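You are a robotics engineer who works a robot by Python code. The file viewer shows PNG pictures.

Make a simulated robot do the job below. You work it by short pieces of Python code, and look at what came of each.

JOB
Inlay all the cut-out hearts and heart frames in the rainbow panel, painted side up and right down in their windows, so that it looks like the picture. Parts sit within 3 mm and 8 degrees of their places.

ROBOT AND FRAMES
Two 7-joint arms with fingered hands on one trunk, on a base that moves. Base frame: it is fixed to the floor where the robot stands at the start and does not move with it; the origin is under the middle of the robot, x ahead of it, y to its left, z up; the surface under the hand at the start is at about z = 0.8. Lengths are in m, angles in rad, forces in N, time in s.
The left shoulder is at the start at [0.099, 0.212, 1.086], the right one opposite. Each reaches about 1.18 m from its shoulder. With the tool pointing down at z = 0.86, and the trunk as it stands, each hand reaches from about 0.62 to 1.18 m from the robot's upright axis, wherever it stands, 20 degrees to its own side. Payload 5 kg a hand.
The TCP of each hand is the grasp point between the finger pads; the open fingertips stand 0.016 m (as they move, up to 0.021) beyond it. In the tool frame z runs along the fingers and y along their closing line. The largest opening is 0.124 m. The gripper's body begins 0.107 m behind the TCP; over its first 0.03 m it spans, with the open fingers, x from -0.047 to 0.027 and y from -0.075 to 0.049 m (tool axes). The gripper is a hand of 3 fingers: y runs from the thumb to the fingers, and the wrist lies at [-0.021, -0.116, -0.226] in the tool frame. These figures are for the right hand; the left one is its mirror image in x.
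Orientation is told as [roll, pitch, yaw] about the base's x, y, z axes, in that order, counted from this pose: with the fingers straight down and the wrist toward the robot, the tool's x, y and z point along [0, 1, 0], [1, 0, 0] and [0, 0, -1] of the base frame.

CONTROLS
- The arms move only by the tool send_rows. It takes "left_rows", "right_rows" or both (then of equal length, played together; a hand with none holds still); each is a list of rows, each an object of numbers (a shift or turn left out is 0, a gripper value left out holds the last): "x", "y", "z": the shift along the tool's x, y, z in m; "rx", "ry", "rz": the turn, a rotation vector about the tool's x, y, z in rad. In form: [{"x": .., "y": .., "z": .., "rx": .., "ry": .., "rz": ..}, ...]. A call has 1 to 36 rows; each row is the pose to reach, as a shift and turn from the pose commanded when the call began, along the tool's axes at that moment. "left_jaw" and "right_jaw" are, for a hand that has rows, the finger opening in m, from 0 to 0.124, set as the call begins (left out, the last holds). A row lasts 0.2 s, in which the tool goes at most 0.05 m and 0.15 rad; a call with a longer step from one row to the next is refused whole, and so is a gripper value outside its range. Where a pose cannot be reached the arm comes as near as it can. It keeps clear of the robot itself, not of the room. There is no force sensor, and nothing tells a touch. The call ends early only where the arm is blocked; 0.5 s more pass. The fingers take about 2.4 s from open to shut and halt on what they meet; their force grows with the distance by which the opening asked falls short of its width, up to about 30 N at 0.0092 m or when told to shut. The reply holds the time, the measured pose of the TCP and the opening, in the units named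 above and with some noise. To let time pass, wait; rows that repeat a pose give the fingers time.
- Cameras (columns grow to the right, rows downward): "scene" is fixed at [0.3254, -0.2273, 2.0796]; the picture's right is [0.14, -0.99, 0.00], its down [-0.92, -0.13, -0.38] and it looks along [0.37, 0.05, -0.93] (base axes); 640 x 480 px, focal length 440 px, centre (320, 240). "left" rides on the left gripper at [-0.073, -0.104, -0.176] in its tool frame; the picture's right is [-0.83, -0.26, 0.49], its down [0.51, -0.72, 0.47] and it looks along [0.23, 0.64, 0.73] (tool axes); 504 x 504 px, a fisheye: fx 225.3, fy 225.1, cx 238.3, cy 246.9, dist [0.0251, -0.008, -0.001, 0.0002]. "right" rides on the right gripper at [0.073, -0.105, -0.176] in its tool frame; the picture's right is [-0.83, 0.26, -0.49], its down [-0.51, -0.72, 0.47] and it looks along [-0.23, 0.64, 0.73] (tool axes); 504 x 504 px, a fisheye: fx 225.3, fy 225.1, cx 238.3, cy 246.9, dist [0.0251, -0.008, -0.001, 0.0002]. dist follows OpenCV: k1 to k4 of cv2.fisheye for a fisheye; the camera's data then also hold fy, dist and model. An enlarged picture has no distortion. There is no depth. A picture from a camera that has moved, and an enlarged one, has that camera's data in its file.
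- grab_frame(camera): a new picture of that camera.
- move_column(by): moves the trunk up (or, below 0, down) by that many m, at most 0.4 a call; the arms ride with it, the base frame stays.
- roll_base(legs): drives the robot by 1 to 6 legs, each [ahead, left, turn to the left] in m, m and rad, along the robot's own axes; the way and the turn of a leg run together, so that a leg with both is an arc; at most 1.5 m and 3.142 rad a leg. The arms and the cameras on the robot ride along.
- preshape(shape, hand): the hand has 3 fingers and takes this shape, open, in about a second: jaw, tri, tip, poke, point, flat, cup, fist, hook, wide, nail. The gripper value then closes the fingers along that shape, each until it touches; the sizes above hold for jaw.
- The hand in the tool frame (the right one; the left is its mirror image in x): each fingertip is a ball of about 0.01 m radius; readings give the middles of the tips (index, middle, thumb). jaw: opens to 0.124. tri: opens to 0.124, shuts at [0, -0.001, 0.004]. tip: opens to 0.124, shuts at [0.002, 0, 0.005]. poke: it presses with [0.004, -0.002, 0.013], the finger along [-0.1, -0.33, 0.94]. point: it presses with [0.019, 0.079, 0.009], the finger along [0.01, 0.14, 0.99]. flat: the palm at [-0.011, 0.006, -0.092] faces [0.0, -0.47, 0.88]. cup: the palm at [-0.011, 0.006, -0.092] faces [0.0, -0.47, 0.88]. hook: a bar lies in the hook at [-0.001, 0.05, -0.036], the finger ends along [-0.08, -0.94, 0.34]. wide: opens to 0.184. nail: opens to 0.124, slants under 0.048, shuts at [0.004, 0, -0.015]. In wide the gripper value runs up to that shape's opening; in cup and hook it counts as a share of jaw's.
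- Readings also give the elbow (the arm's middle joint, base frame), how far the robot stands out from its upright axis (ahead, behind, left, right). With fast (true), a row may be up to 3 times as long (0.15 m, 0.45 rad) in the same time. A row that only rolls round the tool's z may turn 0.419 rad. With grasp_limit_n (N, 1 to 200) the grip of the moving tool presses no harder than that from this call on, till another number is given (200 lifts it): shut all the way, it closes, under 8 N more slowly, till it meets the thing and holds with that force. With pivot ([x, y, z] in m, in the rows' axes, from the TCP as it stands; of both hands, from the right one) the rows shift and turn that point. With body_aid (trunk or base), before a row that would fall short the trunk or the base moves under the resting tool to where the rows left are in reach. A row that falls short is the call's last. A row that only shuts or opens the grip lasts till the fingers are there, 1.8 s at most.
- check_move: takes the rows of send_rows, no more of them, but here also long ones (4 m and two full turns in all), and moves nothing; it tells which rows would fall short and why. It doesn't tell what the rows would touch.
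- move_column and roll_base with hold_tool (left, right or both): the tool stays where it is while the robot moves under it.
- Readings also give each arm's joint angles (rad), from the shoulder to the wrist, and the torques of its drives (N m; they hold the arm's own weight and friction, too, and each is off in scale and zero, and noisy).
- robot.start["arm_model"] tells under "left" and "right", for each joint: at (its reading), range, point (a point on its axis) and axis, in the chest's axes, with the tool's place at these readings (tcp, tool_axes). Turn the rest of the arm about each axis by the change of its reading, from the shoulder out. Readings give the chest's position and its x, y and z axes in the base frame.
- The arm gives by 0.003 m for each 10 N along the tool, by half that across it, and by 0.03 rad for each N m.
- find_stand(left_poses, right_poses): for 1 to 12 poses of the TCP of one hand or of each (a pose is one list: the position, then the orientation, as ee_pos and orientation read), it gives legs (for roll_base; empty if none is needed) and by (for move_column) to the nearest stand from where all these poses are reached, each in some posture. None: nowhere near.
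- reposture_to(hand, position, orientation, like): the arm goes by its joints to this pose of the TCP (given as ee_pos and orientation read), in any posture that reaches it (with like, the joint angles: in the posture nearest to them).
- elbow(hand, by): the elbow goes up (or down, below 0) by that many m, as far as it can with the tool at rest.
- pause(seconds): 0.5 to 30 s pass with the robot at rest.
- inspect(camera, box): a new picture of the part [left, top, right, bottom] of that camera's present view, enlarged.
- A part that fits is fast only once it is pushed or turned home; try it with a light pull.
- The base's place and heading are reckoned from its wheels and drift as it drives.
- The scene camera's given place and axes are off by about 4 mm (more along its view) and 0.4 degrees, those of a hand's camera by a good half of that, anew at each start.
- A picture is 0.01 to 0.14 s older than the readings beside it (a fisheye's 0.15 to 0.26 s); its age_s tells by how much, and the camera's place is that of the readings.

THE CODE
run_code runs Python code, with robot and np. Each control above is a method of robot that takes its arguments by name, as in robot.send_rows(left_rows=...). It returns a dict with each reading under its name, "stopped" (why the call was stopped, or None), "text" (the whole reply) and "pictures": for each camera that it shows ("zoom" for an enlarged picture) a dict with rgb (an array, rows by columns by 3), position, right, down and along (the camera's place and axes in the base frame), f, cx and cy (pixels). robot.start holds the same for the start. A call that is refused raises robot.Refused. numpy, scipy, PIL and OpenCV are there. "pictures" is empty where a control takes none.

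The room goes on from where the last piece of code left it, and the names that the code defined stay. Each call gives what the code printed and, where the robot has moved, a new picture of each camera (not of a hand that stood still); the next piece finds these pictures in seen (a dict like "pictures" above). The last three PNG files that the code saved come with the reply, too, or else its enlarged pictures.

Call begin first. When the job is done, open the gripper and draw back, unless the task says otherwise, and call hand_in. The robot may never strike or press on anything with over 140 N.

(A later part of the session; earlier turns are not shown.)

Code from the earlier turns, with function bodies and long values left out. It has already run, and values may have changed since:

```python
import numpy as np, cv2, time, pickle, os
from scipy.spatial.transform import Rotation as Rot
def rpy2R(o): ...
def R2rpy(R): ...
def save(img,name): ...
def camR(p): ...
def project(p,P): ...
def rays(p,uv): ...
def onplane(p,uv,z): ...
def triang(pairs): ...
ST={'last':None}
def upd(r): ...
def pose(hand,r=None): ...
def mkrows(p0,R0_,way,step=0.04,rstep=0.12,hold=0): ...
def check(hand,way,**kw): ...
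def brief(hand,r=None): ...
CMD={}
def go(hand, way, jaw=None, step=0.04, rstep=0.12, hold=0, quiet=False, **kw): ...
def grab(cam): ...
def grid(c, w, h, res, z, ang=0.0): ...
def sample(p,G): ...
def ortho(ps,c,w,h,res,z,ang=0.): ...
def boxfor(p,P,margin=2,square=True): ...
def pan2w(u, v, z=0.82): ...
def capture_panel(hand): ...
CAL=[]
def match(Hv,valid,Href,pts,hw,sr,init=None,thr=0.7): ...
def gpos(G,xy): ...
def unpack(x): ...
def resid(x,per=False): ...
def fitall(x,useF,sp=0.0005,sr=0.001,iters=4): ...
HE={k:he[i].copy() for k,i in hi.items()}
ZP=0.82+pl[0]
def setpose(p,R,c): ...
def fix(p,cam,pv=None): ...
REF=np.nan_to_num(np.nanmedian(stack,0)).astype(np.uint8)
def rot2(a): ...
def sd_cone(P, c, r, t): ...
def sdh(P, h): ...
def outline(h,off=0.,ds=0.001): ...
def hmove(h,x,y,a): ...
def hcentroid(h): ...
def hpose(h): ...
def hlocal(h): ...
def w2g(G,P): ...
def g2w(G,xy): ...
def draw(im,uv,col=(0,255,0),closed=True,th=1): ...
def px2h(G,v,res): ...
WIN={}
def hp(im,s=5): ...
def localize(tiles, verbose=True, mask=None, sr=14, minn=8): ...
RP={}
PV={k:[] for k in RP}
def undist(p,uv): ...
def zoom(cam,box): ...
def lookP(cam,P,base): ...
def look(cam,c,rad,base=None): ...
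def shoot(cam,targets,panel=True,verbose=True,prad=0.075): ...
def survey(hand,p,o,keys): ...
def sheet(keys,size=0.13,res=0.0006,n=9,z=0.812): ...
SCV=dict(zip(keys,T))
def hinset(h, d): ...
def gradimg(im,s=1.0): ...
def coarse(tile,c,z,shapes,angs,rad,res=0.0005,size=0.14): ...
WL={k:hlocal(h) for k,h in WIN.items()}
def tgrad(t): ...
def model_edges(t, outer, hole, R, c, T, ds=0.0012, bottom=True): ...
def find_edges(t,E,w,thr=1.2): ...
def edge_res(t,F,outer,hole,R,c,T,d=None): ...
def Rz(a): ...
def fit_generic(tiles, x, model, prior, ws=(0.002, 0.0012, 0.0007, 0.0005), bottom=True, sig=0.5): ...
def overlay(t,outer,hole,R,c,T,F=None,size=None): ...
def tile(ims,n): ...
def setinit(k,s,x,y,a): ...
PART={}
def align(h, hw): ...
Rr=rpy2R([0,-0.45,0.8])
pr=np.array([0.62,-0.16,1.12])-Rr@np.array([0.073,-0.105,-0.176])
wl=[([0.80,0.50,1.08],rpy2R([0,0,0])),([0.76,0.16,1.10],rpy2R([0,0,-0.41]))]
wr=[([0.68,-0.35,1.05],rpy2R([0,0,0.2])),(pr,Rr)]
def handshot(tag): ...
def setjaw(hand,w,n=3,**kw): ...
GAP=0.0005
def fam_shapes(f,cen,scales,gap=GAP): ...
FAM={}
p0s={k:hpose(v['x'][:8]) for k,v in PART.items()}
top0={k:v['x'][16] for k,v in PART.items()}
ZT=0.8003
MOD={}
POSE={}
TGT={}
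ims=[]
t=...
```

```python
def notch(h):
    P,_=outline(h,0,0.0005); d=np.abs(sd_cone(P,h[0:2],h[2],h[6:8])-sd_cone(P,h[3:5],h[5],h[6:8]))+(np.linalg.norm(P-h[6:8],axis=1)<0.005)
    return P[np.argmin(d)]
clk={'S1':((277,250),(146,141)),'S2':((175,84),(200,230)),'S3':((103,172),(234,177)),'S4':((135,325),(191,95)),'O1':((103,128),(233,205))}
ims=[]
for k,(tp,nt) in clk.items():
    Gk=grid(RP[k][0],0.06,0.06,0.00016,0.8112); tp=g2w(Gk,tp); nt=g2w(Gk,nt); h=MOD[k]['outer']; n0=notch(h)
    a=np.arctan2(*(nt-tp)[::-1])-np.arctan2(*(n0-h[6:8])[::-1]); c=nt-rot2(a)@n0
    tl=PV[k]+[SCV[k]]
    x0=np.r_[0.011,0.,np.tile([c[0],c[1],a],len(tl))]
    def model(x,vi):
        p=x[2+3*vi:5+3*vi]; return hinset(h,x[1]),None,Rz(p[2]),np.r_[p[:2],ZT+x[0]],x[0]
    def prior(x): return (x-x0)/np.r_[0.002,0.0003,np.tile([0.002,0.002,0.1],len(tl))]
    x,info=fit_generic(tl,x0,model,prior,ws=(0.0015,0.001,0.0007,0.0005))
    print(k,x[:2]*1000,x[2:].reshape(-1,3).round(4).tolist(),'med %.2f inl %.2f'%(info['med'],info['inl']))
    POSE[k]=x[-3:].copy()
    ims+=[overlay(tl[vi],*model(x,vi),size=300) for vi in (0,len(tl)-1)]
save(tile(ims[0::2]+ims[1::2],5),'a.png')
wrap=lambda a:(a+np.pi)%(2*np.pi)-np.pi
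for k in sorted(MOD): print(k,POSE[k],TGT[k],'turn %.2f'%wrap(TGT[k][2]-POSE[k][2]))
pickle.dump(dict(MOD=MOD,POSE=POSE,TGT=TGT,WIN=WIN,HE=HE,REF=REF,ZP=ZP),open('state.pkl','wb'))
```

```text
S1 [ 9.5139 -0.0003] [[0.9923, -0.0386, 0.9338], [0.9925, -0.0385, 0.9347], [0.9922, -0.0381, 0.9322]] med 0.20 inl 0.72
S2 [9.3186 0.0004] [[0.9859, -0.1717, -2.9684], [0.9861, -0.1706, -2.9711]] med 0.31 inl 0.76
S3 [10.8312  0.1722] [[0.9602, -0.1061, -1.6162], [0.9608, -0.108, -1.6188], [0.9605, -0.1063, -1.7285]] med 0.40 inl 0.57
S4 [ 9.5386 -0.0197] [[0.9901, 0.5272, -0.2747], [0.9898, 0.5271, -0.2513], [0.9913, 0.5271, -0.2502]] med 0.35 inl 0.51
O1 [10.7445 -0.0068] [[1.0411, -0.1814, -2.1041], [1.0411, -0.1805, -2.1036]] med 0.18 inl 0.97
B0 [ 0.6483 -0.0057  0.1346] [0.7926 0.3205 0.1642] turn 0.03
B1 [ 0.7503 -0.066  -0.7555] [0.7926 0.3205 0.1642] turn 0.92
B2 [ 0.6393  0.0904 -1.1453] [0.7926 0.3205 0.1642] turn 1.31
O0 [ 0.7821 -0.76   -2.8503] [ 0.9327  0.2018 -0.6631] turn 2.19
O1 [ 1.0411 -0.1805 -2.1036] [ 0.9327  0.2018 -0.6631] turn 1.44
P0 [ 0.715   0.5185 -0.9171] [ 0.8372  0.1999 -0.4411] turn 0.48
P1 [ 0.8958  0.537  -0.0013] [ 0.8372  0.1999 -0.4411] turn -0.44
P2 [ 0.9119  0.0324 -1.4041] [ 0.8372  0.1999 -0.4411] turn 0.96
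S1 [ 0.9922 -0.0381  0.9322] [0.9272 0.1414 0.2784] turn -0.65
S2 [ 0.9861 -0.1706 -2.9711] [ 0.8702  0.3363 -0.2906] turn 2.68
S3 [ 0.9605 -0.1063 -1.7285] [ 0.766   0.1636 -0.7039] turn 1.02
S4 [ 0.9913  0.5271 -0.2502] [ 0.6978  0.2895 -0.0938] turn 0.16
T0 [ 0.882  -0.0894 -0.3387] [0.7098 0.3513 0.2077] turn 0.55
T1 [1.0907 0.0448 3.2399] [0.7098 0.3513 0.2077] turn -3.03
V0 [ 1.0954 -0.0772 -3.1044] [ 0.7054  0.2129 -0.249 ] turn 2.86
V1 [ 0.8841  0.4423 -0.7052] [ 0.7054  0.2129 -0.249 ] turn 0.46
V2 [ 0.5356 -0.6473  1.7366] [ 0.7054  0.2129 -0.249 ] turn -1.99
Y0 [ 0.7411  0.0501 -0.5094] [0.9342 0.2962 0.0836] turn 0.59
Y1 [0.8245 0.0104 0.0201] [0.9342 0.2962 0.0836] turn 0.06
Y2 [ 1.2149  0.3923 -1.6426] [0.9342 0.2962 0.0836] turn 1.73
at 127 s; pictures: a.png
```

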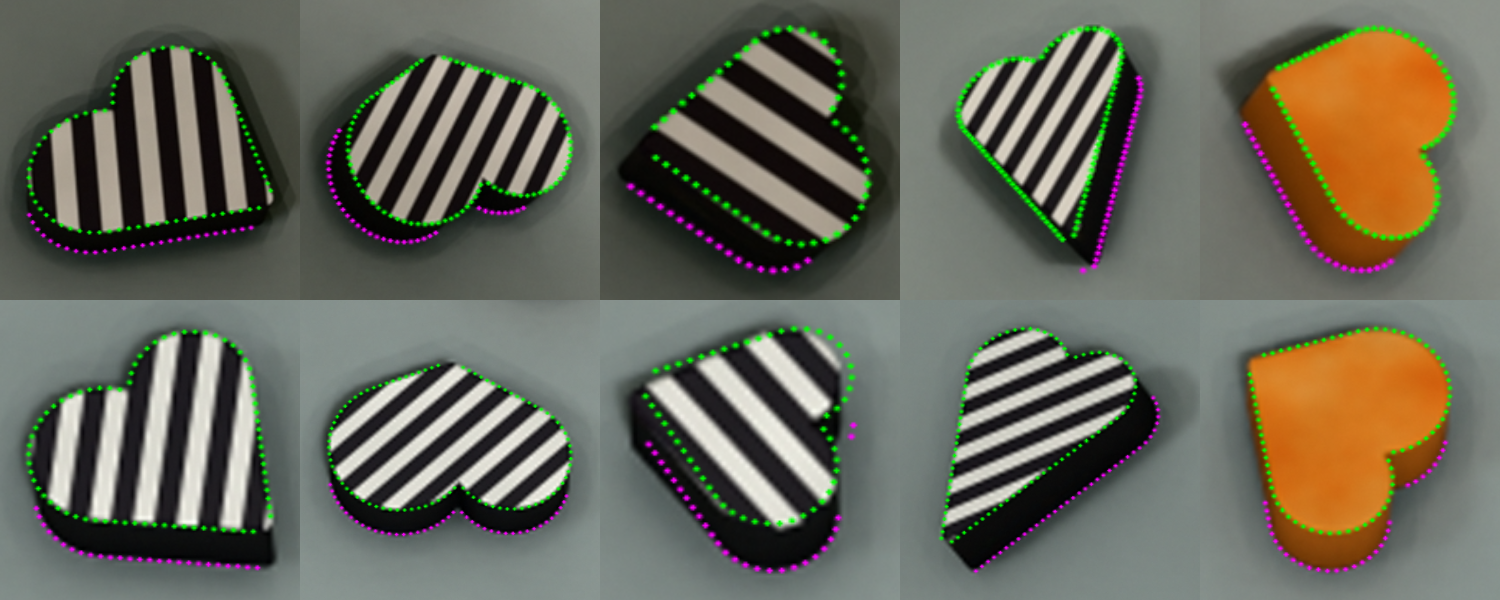

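```python
for k in ('S1','S2','S3','S4'): MOD[k]['T']=0.0097
POSE['S3'][2]=-1.62
upd(robot.preshape(shape='jaw',hand='left'))
go('left',[([0.74,0.58,1.05],rpy2R([0,0,-0.3]))])
# camera in the tool frame
CT={}
for hand in ('left','right'):
    Rs=[];ts=[]
    for v in CAL:
        if v['hand']!=hand: continue
        p,R=v['pose']; b=fix(v['base'],hand); Rs.append(R.T@camR(b)); ts.append(R.T@(b['position']-p))
    CT[hand]=(Rot.from_matrix(np.array(Rs)).mean().as_matrix(),np.mean(ts,0)); print(hand,CT[hand][1],np.std(ts,0)*1000)
def cam2tool(hand,t):
    R=camR(t)@CT[hand][0].T; return t['position']-R@CT[hand][1],R
go('right',[([0.79,0.10,1.0],rpy2R([0,0,0.2])),([0.79,0.25,0.90],rpy2R([0,0,0.2])),([0.79,0.25,0.865],rpy2R([0,0,0.2]))],jaw=0.09)
def truepose(hand,wait=1.0,verbose=False):
    if wait: upd(robot.pause(seconds=wait))
    T,Pn=shoot(hand,[],verbose=verbose); return cam2tool(hand,Pn[0])
log=[]
pc,Rc=CMD['right']
t0=time.time()
for d in ([0,0,0],[0,0,0],[.3,0,0],[.6,0,0],[.3,0,0],[0,0,0],[0,.3,0],[0,.6,0],[0,0,0],[0,0,-2],[0,0,-4],[0,0,-6],[0,0,0]):
    go('right',[(pc+np.array(d)/1000,Rc)],quiet=True); p,R=truepose('right'); pr,Rr=pose('right')
    print(d,'vis',(p-pc)*1000,Rot.from_matrix(R@Rc.T).as_rotvec()*1000,'read',(pr-pc)*1000,Rot.from_matrix(Rr@Rc.T).as_rotvec()*1000,ST['loc']['n'])
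print(time.time()-t0)
```

```text
left t 130.3 pos [0.7397, 0.58, 1.0475] ori [-0.006, -0.003, -0.303] grip 0.1173 q [2.494, 1.379, -1.517, 1.548, 1.705, -1.269, -0.119] stopped None
   err mm [-0.3  0.  -2.5] rad [-0.0066 -0.0011 -0.003 ]
left [-0.0734 -0.1007 -0.172 ] [0.7143 1.154  0.7214]
right [ 0.0704 -0.1046 -0.1742] [0.8917 1.2891 0.8859]
right t 133.6 pos [0.7902, 0.2521, 0.8648] ori [-0.001, -0.003, 0.202] grip 0.089 q [2.337, 0.091, -1.728, 1.522, -2.068, 1.244, -1.78] stopped None
   err mm [ 0.2  2.1 -0.2] rad [-0.0004 -0.0031  0.002 ]
[0, 0, 0] vis [-0.1783  0.7248 -1.0607] [ 0.629  -3.1011  0.3715] read [-0.4  1.2  0.7] [-0.3809 -3.1393  1.9985] 130
[0, 0, 0] vis [-0.1877  0.7235 -1.0507] [ 0.7293 -3.1764  0.4461] read [-0.4  1.2  0.7] [-0.3809 -3.1393  1.9985] 131
[0.3, 0, 0] vis [-0.1912  0.7257 -1.0472] [ 0.6997 -3.2314  0.4521] read [-0.4  1.2  0.7] [-0.3809 -3.1393  1.9985] 130
[0.6, 0, 0] vis [-0.1919  0.7082 -1.0626] [ 0.8215 -3.2785  0.4701] read [-0.4  1.2  0.7] [-0.3809 -3.1393  1.9985] 130
[0.3, 0, 0] vis [-0.1839  0.7274 -1.0519] [ 0.7647 -3.138   0.4375] read [-0.4  1.2  0.7] [-0.3809 -3.1393  1.9985] 124
[0, 0, 0] vis [-0.2013  0.7236 -1.0456] [ 0.9092 -3.3148  0.7063] read [-0.4  1.2  0.7] [-0.3809 -3.1393  1.9985] 131
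[0, 0.3, 0] vis [-0.1807  0.7266 -1.0549] [ 0.7526 -3.1409  0.4306] read [-0.4  1.2  0.7] [-0.3809 -3.1393  1.9985] 124
[0, 0.6, 0] vis [-0.3538  1.7461 -0.039 ] [ 0.4825 -3.2812  0.6965] read [-0.8  1.5  0.3] [-0.3809 -3.1393  1.9985] 134
[0, 0, 0] vis [-0.2268  0.7785 -0.0424] [ 0.5413 -3.3432  0.5164] read [-0.3  0.7  0.8] [-0.3809 -3.1393  1.9985] 129
[0, 0, -2] vis [-0.1706  0.7186 -2.0217] [ 1.1375 -2.9829  0.947 ] read [-0.2 -0.8 -1.6] [-0.3809 -3.1393  1.9985] 130
[0, 0, -4] vis [-0.1789  0.7225 -4.0141] [ 0.5141 -3.2455  0.4035] read [ 0.5  0.2 -3.8] [-0.3809 -3.1393  1.9985] 132
[0, 0, -6] vis [ 0.428  0.706 -6.303] [ 0.6643 -3.3984  0.4832] read [ 0.6  1.4 -5.7] [-0.3809 -3.1393  1.9985] 130
[0, 0, 0] vis [ 0.2599  1.7387 -0.3116] [ 0.4337 -3.4465  0.3126] read [1.1 2.2 1.5] [-0.3809 -3.1393  1.9985] 134
151.2246606349945
at 188 s; pictures: scene, right, left, 485_zoom.png, 486_zoom.png, 487_zoom.png
```

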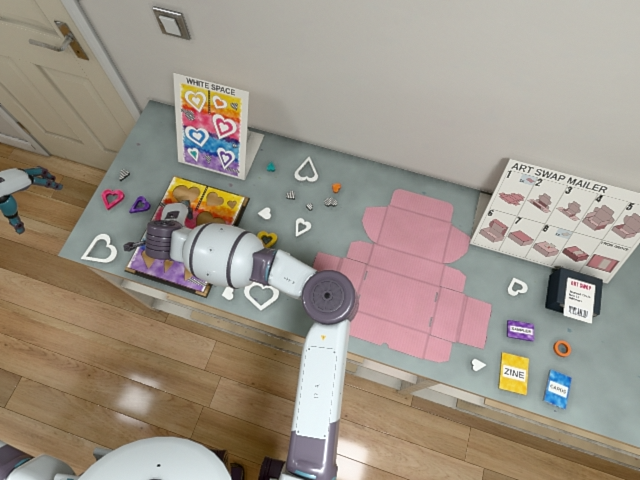

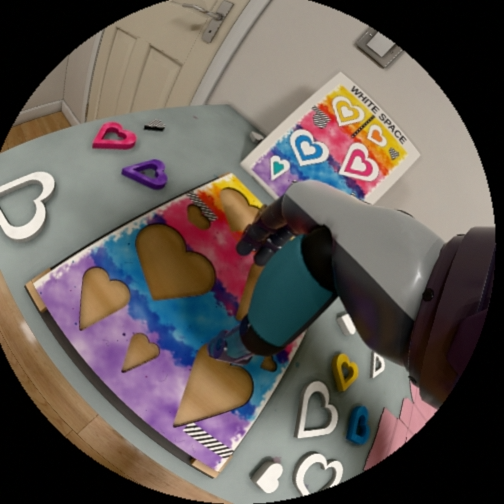

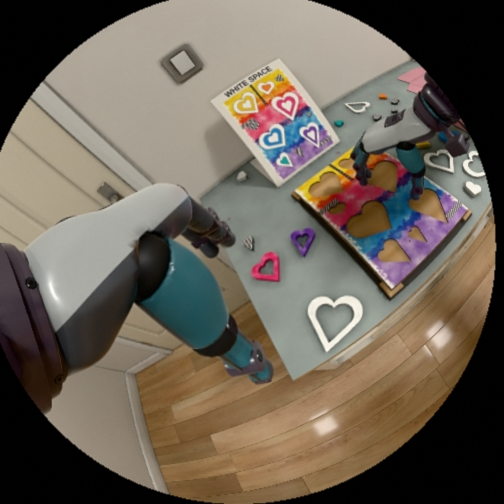

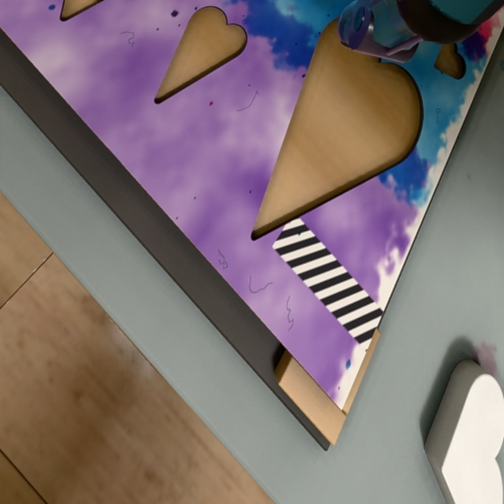

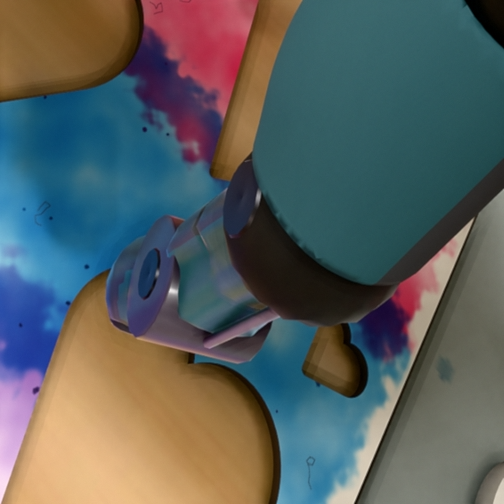

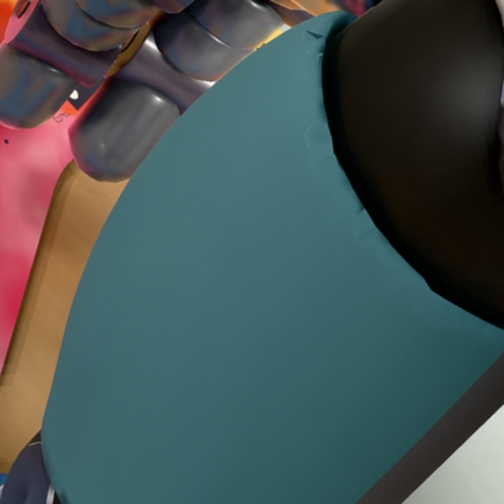

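```python
def quickpose(hand,cs,wait=0.7):
    if wait: upd(robot.pause(seconds=wait))
    b=fix(grab(hand),hand); Pn=[fix(look(hand,c,0.08,base=b),hand) for c in cs]
    o,info=localize(Pn,False); return cam2tool(hand,o[0])
cs=[pan2w(-0.06,-0.1),pan2w(-0.06,0.03)]
p0,Rv0=quickpose('right',cs); Rc=CMD['right'][1]; acc=np.zeros(6); t0=time.time()
seq=[[.25,0,0,0,0,0]]*6+[[0,.25,0,0,0,0]]*6+[[0,0,-.25,0,0,0]]*5+[[0,0,0,0,0,2]]*5
for d in seq:
    acc+=d
    r=upd(robot.send_rows(right_rows=[dict(zip(('x','y','z','rx','ry','rz'),np.array(d)/1000))]))
    p,R=quickpose('right',cs)
    print(acc,'vis',np.round(Rc.T@(p-p0)*1000,2),np.round(Rot.from_matrix(Rv0.T@R).as_rotvec()*1000,1),ST['last']['right_joint angles'],ST['last']['chest position'])
CMD.pop('right'); print(time.time()-t0); save(np.zeros((8,8,3)),'a.png')
```

```text
[0.25 0.   0.   0.   0.   0.  ] vis [-0.01 -1.06 -0.12] [-0.5 -0.8  0.4] [2.339, 0.091, -1.726, 1.522, -2.066, 1.246, -1.778] [0.0834, -0.0005, 1.0974]
[0.5 0.  0.  0.  0.  0. ] vis [ 0.02 -0.97  0.02] [-0.2  0.1 -0.3] [2.339, 0.091, -1.726, 1.522, -2.066, 1.246, -1.778] [0.0834, -0.0005, 1.0974]
[0.75 0.   0.   0.   0.   0.  ] vis [ 0.03 -0.98  0.02] [-0.1  0.1 -0.2] [2.339, 0.091, -1.726, 1.522, -2.066, 1.246, -1.778] [0.0834, -0.0005, 1.0974]
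[1. 0. 0. 0. 0. 0.] vis [ 0.   -1.04 -0.06] [-0.3 -0.3  0.2] [2.339, 0.091, -1.726, 1.522, -2.066, 1.246, -1.778] [0.0834, -0.0005, 1.0974]
[1.25 0.   0.   0.   0.   0.  ] vis [ 0.02 -1.05 -0.07] [-0.2 -0.4  0.2] [2.339, 0.091, -1.726, 1.522, -2.066, 1.246, -1.778] [0.0834, -0.0005, 1.0974]
[1.5 0.  0.  0.  0.  0. ] vis [-1.03 -1.07 -0.02] [-0.4  0.2  0. ] [2.339, 0.093, -1.726, 1.524, -2.068, 1.246, -1.78] [0.0834, -0.0005, 1.0974]
[1.5  0.25 0.   0.   0.   0.  ] vis [-0.98 -1.09 -0.05] [-0.  -0.1  0.3] [2.339, 0.093, -1.726, 1.524, -2.068, 1.246, -1.78] [0.0834, -0.0005, 1.0974]
[1.5 0.5 0.  0.  0.  0. ] vis [ 0.01 -0.94 -0.92] [ 0.3  0.6 -0.1] [2.339, 0.091, -1.726, 1.522, -2.066, 1.248, -1.78] [0.0834, -0.0005, 1.0974]
[1.5  0.75 0.   0.   0.   0.  ] vis [-0.03 -0.95 -0.95] [ 0.   0.4 -0.1] [2.339, 0.091, -1.726, 1.522, -2.066, 1.248, -1.78] [0.0834, -0.0005, 1.0974]
[1.5 1.  0.  0.  0.  0. ] vis [-0.06 -0.06 -0.05] [0.2 0.  0.5] [2.337, 0.089, -1.726, 1.52, -2.066, 1.246, -1.782] [0.0834, -0.0005, 1.0974]
[1.5  1.25 0.   0.   0.   0.  ] vis [-0.05  0.03  0.05] [ 0.2  0.4 -0. ] [2.337, 0.089, -1.726, 1.52, -2.066, 1.246, -1.782] [0.0834, -0.0005, 1.0974]
[1.5 1.5 0.  0.  0.  0. ] vis [-0.1   1.    0.03] [-0.   0.2  0.1] [2.337, 0.089, -1.726, 1.517, -2.066, 1.244, -1.784] [0.0834, -0.0005, 1.0974]
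[ 1.5   1.5  -0.25  0.    0.    0.  ] vis [-0.13  1.02  0.02] [-0.1  0.3  0. ] [2.337, 0.089, -1.726, 1.517, -2.066, 1.244, -1.784] [0.0834, -0.0005, 1.0974]
[ 1.5  1.5 -0.5  0.   0.   0. ] vis [-0.04  0.51 -0.26] [ 0.1  0.4 -0.1] [2.339, 0.089, -1.726, 1.518, -2.066, 1.244, -1.782] [0.0834, -0.0005, 1.0974]
[ 1.5   1.5  -0.75  0.    0.    0.  ] vis [-0.03  0.51 -0.3 ] [ 0.2  0.3 -0. ] [2.339, 0.089, -1.726, 1.518, -2.066, 1.244, -1.782] [0.0834, -0.0005, 1.0974]
[ 1.5  1.5 -1.   0.   0.   0. ] vis [-0.1   0.49 -1.3 ] [-0.1  0.2  0.2] [2.339, 0.089, -1.726, 1.518, -2.065, 1.246, -1.784] [0.0834, -0.0005, 1.0974]
[ 1.5   1.5  -1.25  0.    0.    0.  ] vis [-0.07  0.48 -1.31] [-0.1  0.2  0.2] [2.339, 0.089, -1.726, 1.518, -2.065, 1.246, -1.784] [0.0834, -0.0005, 1.0974]
[ 1.5   1.5  -1.25  0.    0.    2.  ] vis [-0.07  0.47 -1.3 ] [-0.   0.2  0.2] [2.339, 0.089, -1.726, 1.518, -2.065, 1.246, -1.784] [0.0834, -0.0005, 1.0974]
[ 1.5   1.5  -1.25  0.    0.    4.  ] vis [-0.07  0.48 -1.31] [-0.   0.2  0.2] [2.339, 0.089, -1.726, 1.518, -2.065, 1.246, -1.784] [0.0834, -0.0005, 1.0974]
[ 1.5   1.5  -1.25  0.    0.    6.  ] vis [-0.04  0.51 -1.34] [0.  0.3 8.7] [2.339, 0.087, -1.726, 1.517, -2.066, 1.251, -1.775] [0.0834, -0.0005, 1.0974]
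[ 1.5   1.5  -1.25  0.    0.    8.  ] vis [-0.07  0.52 -1.31] [0.  0.4 8.8] [2.339, 0.087, -1.726, 1.517, -2.066, 1.251, -1.775] [0.0834, -0.0005, 1.0974]
[ 1.5   1.5  -1.25  0.    0.   10.  ] vis [-0.06  0.5  -1.33] [-0.   0.3  8.7] [2.339, 0.087, -1.726, 1.517, -2.066, 1.251, -1.775] [0.0834, -0.0005, 1.0974]
141.82302117347717
at 267 s; pictures: scene, a.png
```

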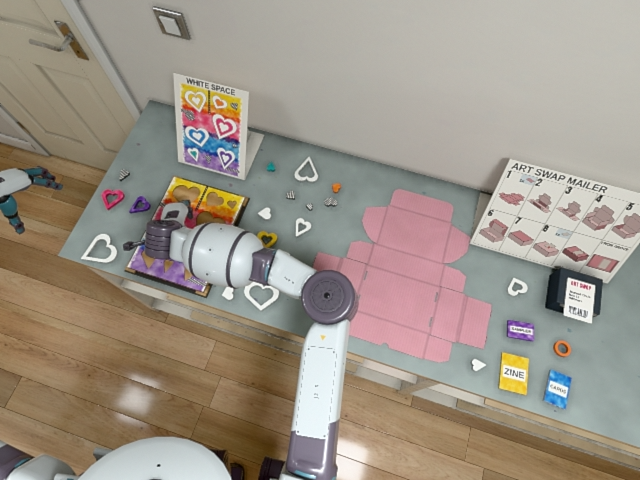

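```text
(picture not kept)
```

```python
p0,Rv0=quickpose('right',cs); acc=np.zeros(6); t0=time.time()
Z=[0]*6
seq=[Z]*7+[[1,0,0,0,0,0]]*3+[[0,1,0,0,0,0]]*3+[[0,0,-1,0,0,0]]*3+[[0,0,3,0,0,0]]+[[-3,-3,0,0,0,0]]+[[0,0,-5,0,0,0],[0,0,5,0,0,0]]*2
for d in seq:
    acc+=d
    r=upd(robot.send_rows(right_rows=[dict(zip(('x','y','z','rx','ry','rz'),np.array(d)/1000))]))
    p,R=quickpose('right',cs)
    print(acc[:3],'vis',np.round(Rv0.T@(p-p0)*1000,2),np.round(Rot.from_matrix(Rv0.T@R).as_rotvec()*1000,1),'read',np.round(Rv0.T@(pose('right')[0]-p0)*1000,1),'end',np.round(Rv0.T@(pose('right',r)[0]-p0)*1000,1),ST['last']['right_joint angles'])
print(time.time()-t0); save(np.zeros((8,8,3)),'a.png')
```

```text
[0. 0. 0.] vis [ 0.   -0.01 -0.  ] [-0.1  0.  -0.1] read [ 0.8  0.1 -0.4] end [ 0.8  0.1 -0.4] [2.339, 0.087, -1.726, 1.517, -2.066, 1.251, -1.775]
[0. 0. 0.] vis [-0.    0.    0.02] [-0.1  0.1 -0.1] read [ 0.8  0.1 -0.4] end [ 0.8  0.1 -0.4] [2.339, 0.087, -1.726, 1.517, -2.066, 1.251, -1.775]
[0. 0. 0.] vis [0.   0.   0.02] [-0.   0.2 -0.1] read [ 0.8  0.1 -0.4] end [ 0.8  0.1 -0.4] [2.339, 0.087, -1.726, 1.517, -2.066, 1.251, -1.775]
[0. 0. 0.] vis [ 0.01 -0.01  0.01] [-0.1  0.1 -0.1] read [ 0.8  0.1 -0.4] end [ 0.8  0.1 -0.4] [2.339, 0.087, -1.726, 1.517, -2.066, 1.251, -1.775]
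[0. 0. 0.] vis [ 0.01 -0.01 -0.  ] [-0.  -0.1 -0. ] read [ 0.8  0.1 -0.4] end [ 0.8  0.1 -0.4] [2.339, 0.087, -1.726, 1.517, -2.066, 1.251, -1.775]
[0. 0. 0.] vis [ 0.   -0.    0.03] [-0.1  0.2 -0.1] read [ 0.8  0.1 -0.4] end [ 0.8  0.1 -0.4] [2.339, 0.087, -1.726, 1.517, -2.066, 1.251, -1.775]
[0. 0. 0.] vis [ 0.   -0.01  0.01] [-0.2  0.1 -0.1] read [ 0.8  0.1 -0.4] end [ 0.8  0.1 -0.4] [2.339, 0.087, -1.726, 1.517, -2.066, 1.251, -1.775]
[1. 0. 0.] vis [1.02 0.04 0.06] [-0.3  0.2 -0.5] read [ 1.4 -0.4  0.3] end [ 1.5 -0.4  0.3] [2.339, 0.086, -1.726, 1.515, -2.066, 1.251, -1.775]
[2. 0. 0.] vis [1.99 0.05 0.03] [-0.2  0.2  0. ] read [ 3.  -0.3 -0.2] end [ 3.1 -0.4 -0.3] [2.339, 0.084, -1.726, 1.515, -2.066, 1.251, -1.775]
[3. 0. 0.] vis [3.05 0.18 0.13] [-0.2  0.3 -0.7] read [ 4.4 -0.3 -0.1] end [ 4.4 -0.3 -0.1] [2.339, 0.082, -1.726, 1.513, -2.065, 1.251, -1.775]
[3. 1. 0.] vis [3.04 0.19 0.12] [-0.2  0.4 -0.7] read [ 4.3 -0.4 -0.1] end [ 4.3 -0.4 -0.1] [2.339, 0.082, -1.726, 1.513, -2.065, 1.251, -1.775]
[3. 2. 0.] vis [2.96 1.7  0.02] [-0.   0.1 -0.4] read [ 4.   2.2 -0.2] end [ 3.9  2.3 -0.2] [2.339, 0.08, -1.724, 1.508, -2.065, 1.251, -1.777]
[3. 3. 0.] vis [ 3.28  2.3  -0.08] [-0.1  0.4 -0.2] read [ 4.3  2.9 -0.3] end [ 4.3  2.9 -0.3] [2.339, 0.079, -1.724, 1.504, -2.065, 1.25, -1.778]
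[ 3.  3. -1.] vis [ 3.37  2.33 -1.02] [-0.1  0.4 -0.5] read [ 2.5  3.  -1.5] end [ 2.5  3.  -1.5] [2.339, 0.079, -1.724, 1.504, -2.063, 1.251, -1.78]
[ 3.  3. -2.] vis [ 3.33  3.23 -2.11] [-0.2  0.3 -0.3] read [ 3.4  3.7 -2.2] end [ 3.4  3.7 -2.3] [2.34, 0.079, -1.723, 1.503, -2.061, 1.251, -1.782]
[ 3.  3. -3.] vis [ 3.36  3.28 -3.01] [ 0.2  0.2 -0.2] read [ 3.  4. -2.] end [ 3.1  4.  -2.1] [2.34, 0.079, -1.723, 1.503, -2.061, 1.251, -1.784]
[3. 3. 0.] vis [ 3.4   3.16 -0.15] [-0.4 -0.6  0. ] read [ 3.6  3.1 -0.4] end [ 3.6  3.3 -0.4] [2.337, 0.079, -1.724, 1.503, -2.065, 1.25, -1.78]
[0. 0. 0.] vis [0.54 0.15 0.  ] [-0.2  0.5 -0.4] read [-0.3  0.5 -1.1] end [-0.5  0.6 -1.2] [2.339, 0.087, -1.724, 1.517, -2.066, 1.251, -1.775]
[ 0.  0. -5.] vis [-0.47  0.08 -3.97] [-0.3  0.3 -0.4] read [ 0.3 -0.6 -4.1] end [ 0.1 -0.8 -4.3] [2.344, 0.089, -1.723, 1.518, -2.061, 1.255, -1.778]
[0. 0. 0.] vis [-0.49  0.15  0.04] [-0.1  0.4 -0.7] read [ 0.3 -0.3  0.2] end [ 0.3 -0.1  0.3] [2.339, 0.089, -1.724, 1.518, -2.066, 1.251, -1.775]
[ 0.  0. -5.] vis [-0.51  0.   -4.07] [-0.4 -0.2  0.3] read [ 0.6  1.  -4.1] end [ 0.7  0.8 -4.2] [2.342, 0.089, -1.721, 1.518, -2.061, 1.255, -1.778]
[0. 0. 0.] vis [-0.54  0.01 -0.08] [-0.  -0.2  0.3] read [-0.2  0.  -0.9] end [-0.1  0.1 -0.8] [2.339, 0.089, -1.724, 1.518, -2.066, 1.251, -1.775]
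150.50325918197632
at 349 s; pictures: scene, a.png
```

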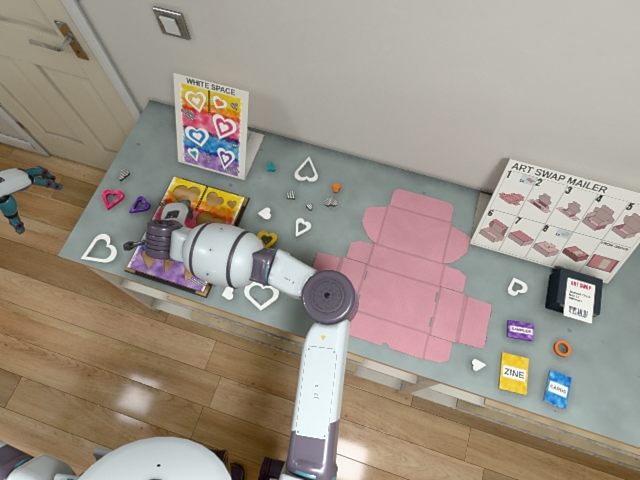

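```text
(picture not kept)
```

```python
lib11=r'''
wrap=lambda a:(a+np.pi)%(2*np.pi)-np.pi
FX={'right':(0.009,-0.0158),'left':(-0.009,0.0148)}
def cast(h,o,d,rho):
    # ball coming in from far along -d on the line o+s*d: where it first touches
    s=np.arange(0.09,-0.05,-0.0001); v=sdh(o+s[:,None]*d,h)-rho; i=np.argmax(v<0)
    return s[i] if v[i]<0 else None
def grasp(k,hand,kind,rho=0.009,shape='jaw',slide=0.):
    # kinds: 'tL','tR' thumb on that straight side, fingers astride the far lobe; 'fL','fR' the reverse; 'wL','wR' across the lobes; 'n','p' thumb in notch / thumb... 
    h=MOD[k]['outer']; c1,c2,t=h[0:2],h[3:5],h[6:8]; P,N=outline(h,0,0.002); n1,n2=N[0],N[-1]
    if kind=='tL': d=-n1; o=c2
    if kind=='tR': d=-n2; o=c1
    if kind=='fL': d=n1; o=c2
    if kind=='fR': d=n2; o=c1
    if kind=='wL': d=(c1-c2)/np.linalg.norm(c1-c2); o=c1
    if kind=='wR': d=(c2-c1)/np.linalg.norm(c1-c2); o=c2
    if kind=='n':
        d=(n1+n2)/np.linalg.norm(n1+n2); nt=notch(h); d=(t-nt)/np.linalg.norm(t-nt); o=nt
    fx=FX[hand] if shape=='jaw' else (0.,0.)
    mid=np.mean(fx); L=0.06
    for it in range(3):
        a=np.arctan2(d[1],d[0])-(np.arctan2(mid,L) if kind[0]!='f' else 0)
        y=np.array([np.cos(a),np.sin(a)]); x=np.array([-y[1],y[0]])
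        o2=o+x*slide-(x*mid*(0.85 if kind[0] in 'tw' else 0.2 if kind=='n' else 0))
        st=-cast(h,o2,-y,rho); sf=[cast(h,o2+x*f,y,rho) for f in fx]
        if None in sf: return None
        L=np.mean(sf)-st
    c=o2+y*(np.mean(sf)+st)/2
    return dict(c=c,a=a,w=L-0.02,dsf=sf[0]-sf[1],balls=np.array([o2+x*fx[0]+y*sf[0],o2+x*fx[1]+y*sf[1],o2+y*st]),y=y,cog=(hcentroid(h)[0]-c)@x-mid/2)
def gworld(g,p): return p[:2]+rot2(p[2])@g['c'],wrap(p[2]+g['a'])
def gclear(g,p,others,op=0.004):
    B=np.vstack([g['balls'],g['balls']+np.array([1,1,-1])[:,None]*g['y']*op])@rot2(p[2]).T+p[:2]; out=(1,None)
    for k,q in others.items():
        d=sdh((B-q[:2])@rot2(q[2]),MOD[k]['outer']).min()
        if d<out[0]: out=(d,k)
    return out
def options(k,hand,shape='jaw',kinds=('tL','tR','fL','fR','wL','wR','n')):
    for kind in kinds:
        g=grasp(k,hand,kind,shape=shape)
        if g is None: continue
        c1=gclear(g,POSE[k],{j:q for j,q in POSE.items() if j!=k}); c2=gclear(g,TGT[k],{j:TGT[j] for j in DONE if j[0]!=k[0] or k[0]=='S'})
        print(k,kind,'w %.1f dsf %.1f cog %.1f'%(g['w']*1000,g['dsf']*1000,g['cog']*1000),'yaw pick %.2f place %.2f'%(gworld(g,POSE[k])[1],gworld(g,TGT[k])[1]),'clear pick %.0f %s place %.0f %s'%(c1[0]*1000,c1[1],c2[0]*1000,c2[1]))
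def fit_piece(k,tiles,R,c,free=False,ws=(0.0025,0.0015,0.0008,0.0005),sp=0.003,sz=None,st=0.03,sa=0.06):
    m=MOD[k]; R0_=R; c0=np.array(c,float)
    def model(x,vi): return m['outer'],m['hole'],Rot.from_rotvec(x[3:]).as_matrix()@R0_,c0+x[:3],m['T']
    sg=np.array([sp,sp,sz or (0.002 if free else 2e-5),st if free else 1e-5,st if free else 1e-5,sa])
    x,info=fit_generic(tiles,np.zeros(6),model,lambda x:x/sg,ws=ws)
    _,_,R,c,_=model(x,0); return R,c,info
def ppose(R,c): return np.array([c[0],c[1],np.arctan2(R[1,0],R[0,0])])
def prad(k): return np.linalg.norm(outline(MOD[k]['outer'],0,0.003)[0],axis=1).max()
def lookpiece(cam,k,R,c,base,m=0.005):
    P=outline(MOD[k]['outer'],m,0.004)[0]; P=np.vstack([np.c_[P,0*P[:,0]+0.002],np.c_[P,0*P[:,0]-MOD[k]['T']-0.002]])
    return lookP(cam,P@R.T+c,base)
def see(cam,k,R,c,npan=3,verbose=False,m=0.005):
    # zoom on part k and on the best panel patches; all with the camera's pose refined on the panel
    b=fix(grab(cam),cam); t=lookpiece(cam,k,R,c,b,m); t=fix(t,cam) if t else None
    cand=[]
    for u in (-0.062,0.062):
        for v in (-0.11,0,0.11):
            q=pan2w(u,v); d=q-b['position']; L=np.linalg.norm(d); cs_=d@b['along']/L
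            uv=project(b,q); hid=0 if cam=='scene' else handhide(cam,uv)
            if cs_>0.55 and hid<0.7: cand.append((-(1-hid)/(L+0.2)*min(1,cs_/0.7),u,v))
    Pn=[look(cam,pan2w(u,v),0.075,base=b) for _,u,v in sorted(cand)[:npan]]; Pn=[fix(p,cam) for p in Pn if p]; info=None
    if Pn:
        o,info=localize(Pn+([t] if t else []),verbose)
        if info is not None and t: t=o[-1]
        if info is not None: b=setpose(b,camR(o[0]),o[0]['position'])
    if t: t['loc']=info; t['cam']=cam
    return t,b
def handhide(cam,uv):
    u=uv[0] if cam=='right' else 486-uv[0]
    poly=np.array([(240,235),(290,182),(504,230),(504,420),(400,365),(335,300),(215,380),(203,365),(250,290)],np.float32)
    d=cv2.pointPolygonTest(poly,(float(u),float(uv[1])),True); return float(np.clip(0.5+d/90,0,1))
def show(k,tiles,R,c,size=600):
    m=MOD[k]; return [overlay(t,m['outer'],m['hole'],R,c,m['T'],size=size) for t in tiles]
'''
open('lib11.py','w').write(lib11); exec(lib11)
DONE=[]
for k in ('B0','Y0','T0','V0','O0'): options(k,'right')
options('P0','left')
k='B0'; hand='right'; g=grasp(k,hand,'tL'); c,a=gworld(g,POSE[k]); print(c,a,g['w'])
way=[([0.79,0.25,0.92],rpy2R([0,0,0.2])),([c[0],c[1],0.90],rpy2R([0,0,a])),([c[0],c[1],0.85],rpy2R([0,0,a]))]
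t=check(hand,way)['text']; print(t)
assert t.startswith('every')
go(hand,way,jaw=g['w']+0.016); upd(robot.pause(seconds=1.0))
t,b=see(hand,k,Rz(POSE[k][2]),np.r_[POSE[k][:2],ZT+MOD[k]['T']],verbose=True)
R,c_,info=fit_piece(k,[t],Rz(POSE[k][2]),np.r_[POSE[k][:2],ZT+MOD[k]['T']],free=True)
print(c_,Rot.from_matrix(R).as_rotvec(),info['med'],info['inl'],info['sd']*1000,POSE[k]); print(cam2tool(hand,b)[0],ST['last']['right_fingertips'])
save(show(k,[t],R,c_,900)[0],'a.png')
```

```text
B0 tL w 77.2 dsf 0.3 cog 17.1 yaw pick -0.56 place -0.53 clear pick 29 B1 place 1000 None
B0 tR w 87.3 dsf 0.4 cog -10.8 yaw pick 0.83 place 0.86 clear pick 16 Y0 place 1000 None
B0 fL w 79.6 dsf 0.0 cog -15.9 yaw pick 2.55 place 2.58 clear pick 34 B1 place 1000 None
B0 fR w 89.5 dsf 0.0 cog 12.0 yaw pick -2.34 place -2.31 clear pick 19 Y0 place 1000 None
B0 wL w 99.8 dsf 0.4 cog 6.3 yaw pick 1.57 place 1.60 clear pick 20 B2 place 1000 None
B0 wR w 99.6 dsf 0.3 cog -7.3 yaw pick -1.57 place -1.54 clear pick 21 B2 place 1000 None
B0 n w 67.6 dsf 0.2 cog -4.9 yaw pick -3.03 place -3.00 clear pick 36 Y0 place 1000 None
Y0 tL w 73.6 dsf 0.4 cog 9.3 yaw pick -1.28 place -0.68 clear pick 32 B1 place 1000 None
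Y0 tR w 75.7 dsf 0.4 cog -5.9 yaw pick 0.39 place 0.98 clear pick 15 B0 place 1000 None
Y0 fL w 76.2 dsf 0.0 cog -8.0 yaw pick 1.83 place 2.42 clear pick 32 B1 place 1000 None
Y0 fR w 78.1 dsf 0.0 cog 7.1 yaw pick -2.79 place -2.20 clear pick 15 B0 place 1000 None
Y0 wL w 85.6 dsf 0.4 cog 8.1 yaw pick 1.09 place 1.68 clear pick 38 B1 place 1000 None
Y0 wR w 85.3 dsf 0.4 cog -9.2 yaw pick -2.05 place -1.46 clear pick 29 B0 place 1000 None
Y0 n w 64.7 dsf -0.7 cog -3.5 yaw pick 2.64 place -3.05 clear pick 23 Y1 place 1000 None
T0 tL w 42.2 dsf 0.6 cog -2.7 yaw pick -1.37 place -0.83 clear pick 45 S3 place 1000 None
T0 tR w 43.9 dsf 0.7 cog 2.8 yaw pick 0.74 place 1.29 clear pick 35 S3 place 1000 None
T0 fL w 45.7 dsf 0.1 cog 4.0 yaw pick 1.72 place 2.26 clear pick 53 Y1 place 1000 None
T0 fR w 47.8 dsf 0.0 cog -1.4 yaw pick -2.45 place -1.91 clear pick 47 S3 place 1000 None
T0 wL w 46.0 dsf 0.7 cog 9.2 yaw pick 1.16 place 1.71 clear pick 44 S3 place 1000 None
T0 wR w 46.4 dsf 0.5 cog -10.3 yaw pick -1.98 place -1.43 clear pick 56 S3 place 1000 None
T0 n w 46.2 dsf 2.4 cog 0.9 yaw pick 2.86 place -2.88 clear pick 31 S3 place 1000 None
V0 tL w 67.9 dsf 0.4 cog -5.1 yaw pick 2.12 place -1.31 clear pick 38 S1 place 1000 None
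V0 tR w 69.5 dsf 0.5 cog 4.2 yaw pick -2.03 place 0.82 clear pick 44 O1 place 1000 None
V0 fL w 70.4 dsf 0.0 cog 6.4 yaw pick -1.06 place 1.79 clear pick 49 S1 place 1000 None
V0 fR w 72.5 dsf 0.0 cog -2.7 yaw pick 1.07 place -2.36 clear pick 43 O1 place 1000 None
V0 wL w 73.0 dsf 0.5 cog 14.5 yaw pick -1.59 place 1.27 clear pick 43 O1 place 1000 None
V0 wR w 73.4 dsf 0.4 cog -15.6 yaw pick 1.55 place -1.88 clear pick 44 O1 place 1000 None
V0 n w 76.5 dsf 1.8 cog 2.5 yaw pick 0.08 place 2.94 clear pick 52 S1 place 1000 None
O0 tL w 49.4 dsf 0.6 cog 7.6 yaw pick 2.87 place -1.23 clear pick 217 V2 place 1000 None
O0 tR w 44.7 dsf 0.6 cog -7.9 yaw pick -1.96 place 0.22 clear pick 254 V2 place 1000 None
O0 fL w 52.8 dsf 0.0 cog -6.3 yaw pick -0.32 place 1.86 clear pick 215 V2 place 1000 None
O0 fR w 47.7 dsf 0.1 cog 9.0 yaw pick 1.12 place -2.97 clear pick 260 V2 place 1000 None
O0 wL w 57.0 dsf 0.6 cog 3.5 yaw pick -1.01 place 1.18 clear pick 221 V2 place 1000 None
O0 wR w 56.6 dsf 0.6 cog -4.6 yaw pick 2.13 place -1.96 clear pick 216 V2 place 1000 None
O0 n w 38.9 dsf -0.7 cog -0.9 yaw pick 0.36 place 2.55 clear pick 235 V2 place 1000 None
P0 tL w 89.5 dsf 0.3 cog 2.4 yaw pick -1.88 place -1.40 clear pick 127 P1 place 1000 None
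P0 tR w 86.8 dsf 0.3 cog -6.3 yaw pick -0.04 place 0.43 clear pick 72 P1 place 1000 None
P0 fL w 91.6 dsf 0.0 cog -3.5 yaw pick 1.29 place 1.77 clear pick 118 P1 place 1000 None
P0 fR w 88.9 dsf 0.0 cog 5.1 yaw pick 3.13 place -2.68 clear pick 73 P1 place 1000 None
P0 wL w 97.8 dsf 0.3 cog 13.0 yaw pick 0.66 place 1.14 clear pick 73 P1 place 1000 None
P0 wR w 97.9 dsf 0.3 cog -12.1 yaw pick -2.48 place -2.01 clear pick 79 P1 place 1000 None
P0 n w 83.4 dsf -0.9 cog 3.6 yaw pick 2.22 place 2.70 clear pick 106 V1 place 1000 None
[ 0.6459 -0.0212] -0.5560021012233145 0.07724999999999761
every row is in reach
right fingertips at the last pose, as now bent (base frame): [[0.696, -0.043, 0.845], [0.684, -0.063, 0.845], [0.598, 0.008, 0.847]]
right t 354.3 pos [0.6463, -0.0188, 0.8498] ori [-0.004, 0.002, -0.555] grip 0.0922 q [2.459, 0.487, -1.854, 2.161, -1.986, 1.705, -0.923] stopped None
   err mm [ 0.4122  2.4255 -0.2   ] rad [-0.0023  0.0038  0.001 ]
loc n 99 dx [0.5878 0.0032 1.2419 1.0166 1.7085 1.3254] rms 0.099 span [0.2641 0.1763]
[ 0.6484 -0.006   0.8086] [-0.0003  0.003   0.135 ] 0.0735974438344017 0.9321739130434783 [0.0192 0.024  0.0625 0.8952 0.7894 0.5362] [ 0.6483 -0.0057  0.1346]
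[ 0.6464 -0.02    0.8494] [[0.0082, 0.056, 0.0056], [-0.0172, 0.0564, 0.0047], [-0.0003, -0.057, 0.0029]]
at 356 s; pictures: scene, right, a.png
```

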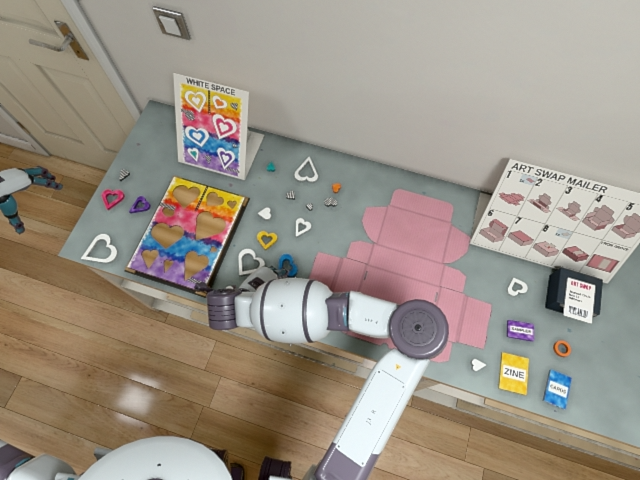

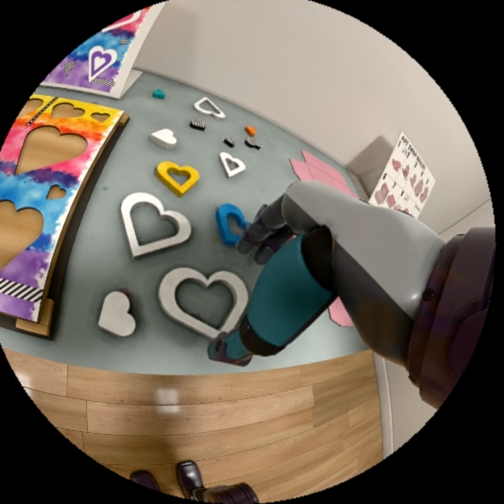

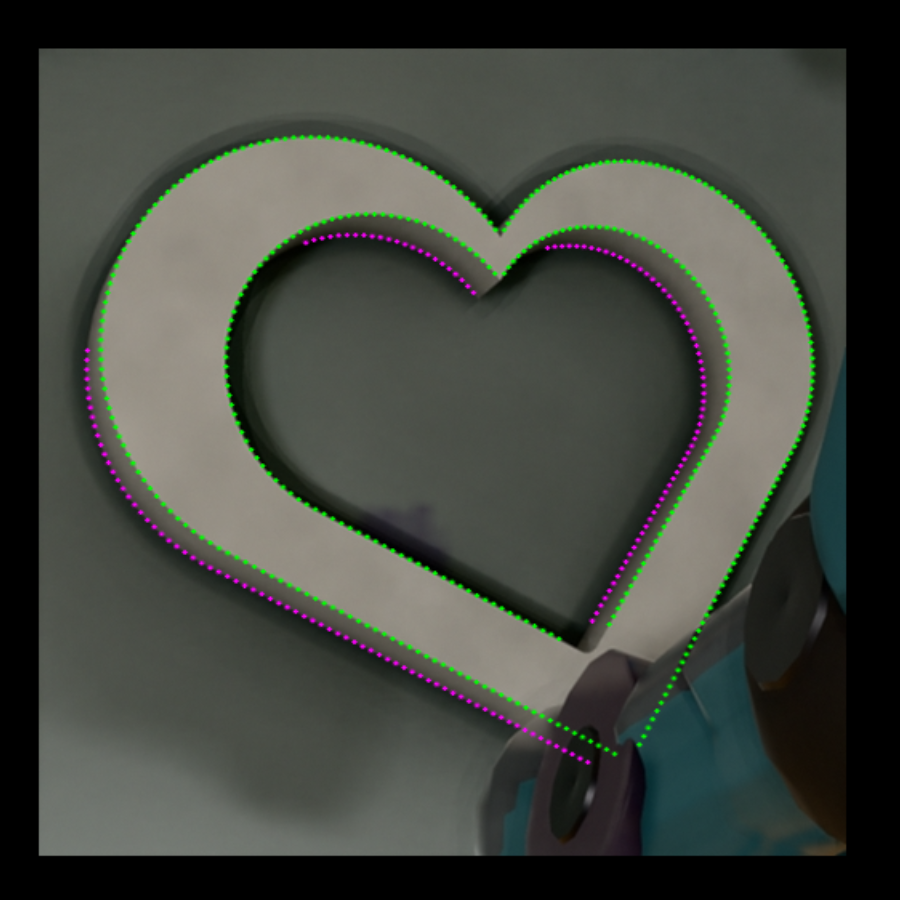

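```python
POSE[k]=ppose(R,c_)
g=grasp(k,hand,'tL',slide=0.004); print(g, np.linalg.norm(g['balls'][2]-MOD[k]['outer'][6:8]))
c,a=gworld(g,POSE[k])
def vis(hand,k,R,c,wait=0.8,**kw):
    if wait: upd(robot.pause(seconds=wait))
    t,b=see(hand,k,R,c,**kw); return t,cam2tool(hand,b)
def correct(hand,pt,Rt,pw,Rw):
    # commanded pose that takes the seen tool pose (pt,Rt) to (pw,Rw)
    pc,Rc=CMD[hand]; return pc+(np.asarray(pw)-pt),Rw@Rt.T@Rc
pt,Rt=cam2tool(hand,b)
go(hand,[correct(hand,pt,Rt,[c[0],c[1],0.822],rpy2R([0,0,a]))],step=0.01)
for i in range(8):
    t,(pt,Rt)=vis(hand,k,R,c_)
    R2,c2,info=fit_piece(k,[t],R,c_,free=True)
    print('cmd z %.4f'%CMD[hand][0][2],'vis',pt,R2rpy(Rt),'piece',c2,'rel z %.2f'%((pt[2]-c2[2])*1000),ST['last']['right_fingertips'],ST['last']['right_joint torques'])
    if i and pt[2]>zprev-0.0005 and pt[2]<0.8175: break
    if pt[2]<0.8150: break
    zprev=pt[2]
    pc,Rc=CMD[hand]; go(hand,[(pc-[0,0,0.001],Rc)],quiet=True)
save(show(k,[t],R2,c2,900)[0],'a.png')
```

```text
{'c': array([-0.0019, -0.0119]), 'a': np.float64(-0.6904694637979291), 'w': np.float64(0.07689999999999761), 'dsf': np.float64(-0.0026000000000000745), 'balls': array([[ 0.0401, -0.035 ],
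       [ 0.0264, -0.0558],
       [-0.0393,  0.019 ]]), 'y': array([ 0.7709, -0.6369]), 'cog': np.float64(0.013087574597456023)} 0.023659607949835505
right t 359.0 pos [0.648, -0.0186, 0.8215] ori [0.002, -0.005, -0.555] grip 0.0922 q [2.423, 0.48, -1.883, 2.157, -2.04, 1.691, -0.901] stopped None
   err mm [ 0.4522  0.6259 -1.0963] rad [-0.0027 -0.0018  0.0004]
cmd z 0.8226 vis [ 0.6487 -0.0189  0.822 ] [ 0.0021 -0.0039 -0.5559] piece [ 0.6485 -0.0059  0.8082] rel z 13.74 [[0.0082, 0.056, 0.0056], [-0.0172, 0.0564, 0.0047], [-0.0003, -0.057, 0.0029]] [31.68, 1.89, 25.19, -2.32, -1.08, 0.45, -0.12]
cmd z 0.8216 vis [ 0.6488 -0.0189  0.822 ] [ 0.0021 -0.0039 -0.5559] piece [ 0.6485 -0.0058  0.8084] rel z 13.60 [[0.0082, 0.056, 0.0056], [-0.0172, 0.0564, 0.0047], [-0.0003, -0.057, 0.0029]] [31.86, 3.17, 24.69, -3.39, -1.11, 0.78, 0.18]
cmd z 0.8206 vis [ 0.6486 -0.019   0.8208] [ 0.0019 -0.0039 -0.5558] piece [ 0.6484 -0.0059  0.8084] rel z 12.32 [[0.0082, 0.056, 0.0056], [-0.0172, 0.0564, 0.0047], [-0.0003, -0.057, 0.0029]] [31.68, 2.16, 25.38, -2.98, -0.96, 0.49, 0.02]
cmd z 0.8196 vis [ 0.6486 -0.019   0.8198] [ 0.0019 -0.0038 -0.5559] piece [ 0.6483 -0.006   0.8084] rel z 11.33 [[0.0082, 0.056, 0.0056], [-0.0172, 0.0564, 0.0047], [-0.0003, -0.057, 0.0029]] [32.07, 2.23, 25.82, -4.25, -1.16, 0.45, -0.12]
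cmd z 0.8186 vis [ 0.6486 -0.019   0.8188] [ 0.0019 -0.0039 -0.5558] piece [ 0.6483 -0.0059  0.8085] rel z 10.26 [[0.0082, 0.056, 0.0056], [-0.0172, 0.0564, 0.0047], [-0.0003, -0.057, 0.0029]] [32.88, 1.55, 24.83, -2.96, -1.04, 0.45, 0.07]
cmd z 0.8176 vis [ 0.6487 -0.0189  0.8173] [ 0.002  -0.0039 -0.5558] piece [ 0.6485 -0.0059  0.8082] rel z 9.07 [[0.0082, 0.056, 0.0056], [-0.0172, 0.0564, 0.0047], [-0.0003, -0.057, 0.0029]] [32.8, 1.89, 23.98, -3.0, -1.0, 0.34, 0.05]
cmd z 0.8166 vis [ 0.6485 -0.0179  0.8159] [ 0.0019 -0.004  -0.5558] piece [ 0.6484 -0.006   0.8083] rel z 7.67 [[0.0082, 0.056, 0.0056], [-0.0172, 0.0564, 0.0047], [-0.0003, -0.057, 0.0029]] [31.5, 2.2, 24.2, -1.74, -1.15, 0.58, 0.02]
cmd z 0.8156 vis [ 0.6485 -0.0189  0.8156] [ 0.0016 -0.0066 -0.555 ] piece [ 0.6483 -0.0059  0.8084] rel z 7.13 [[0.0082, 0.056, 0.0056], [-0.0153, 0.0562, 0.0051], [-0.0003, -0.057, 0.0029]] [31.89, 3.4, 23.87, -3.42, -0.81, 0.42, -0.02]
at 386 s; pictures: scene, right, a.png
```

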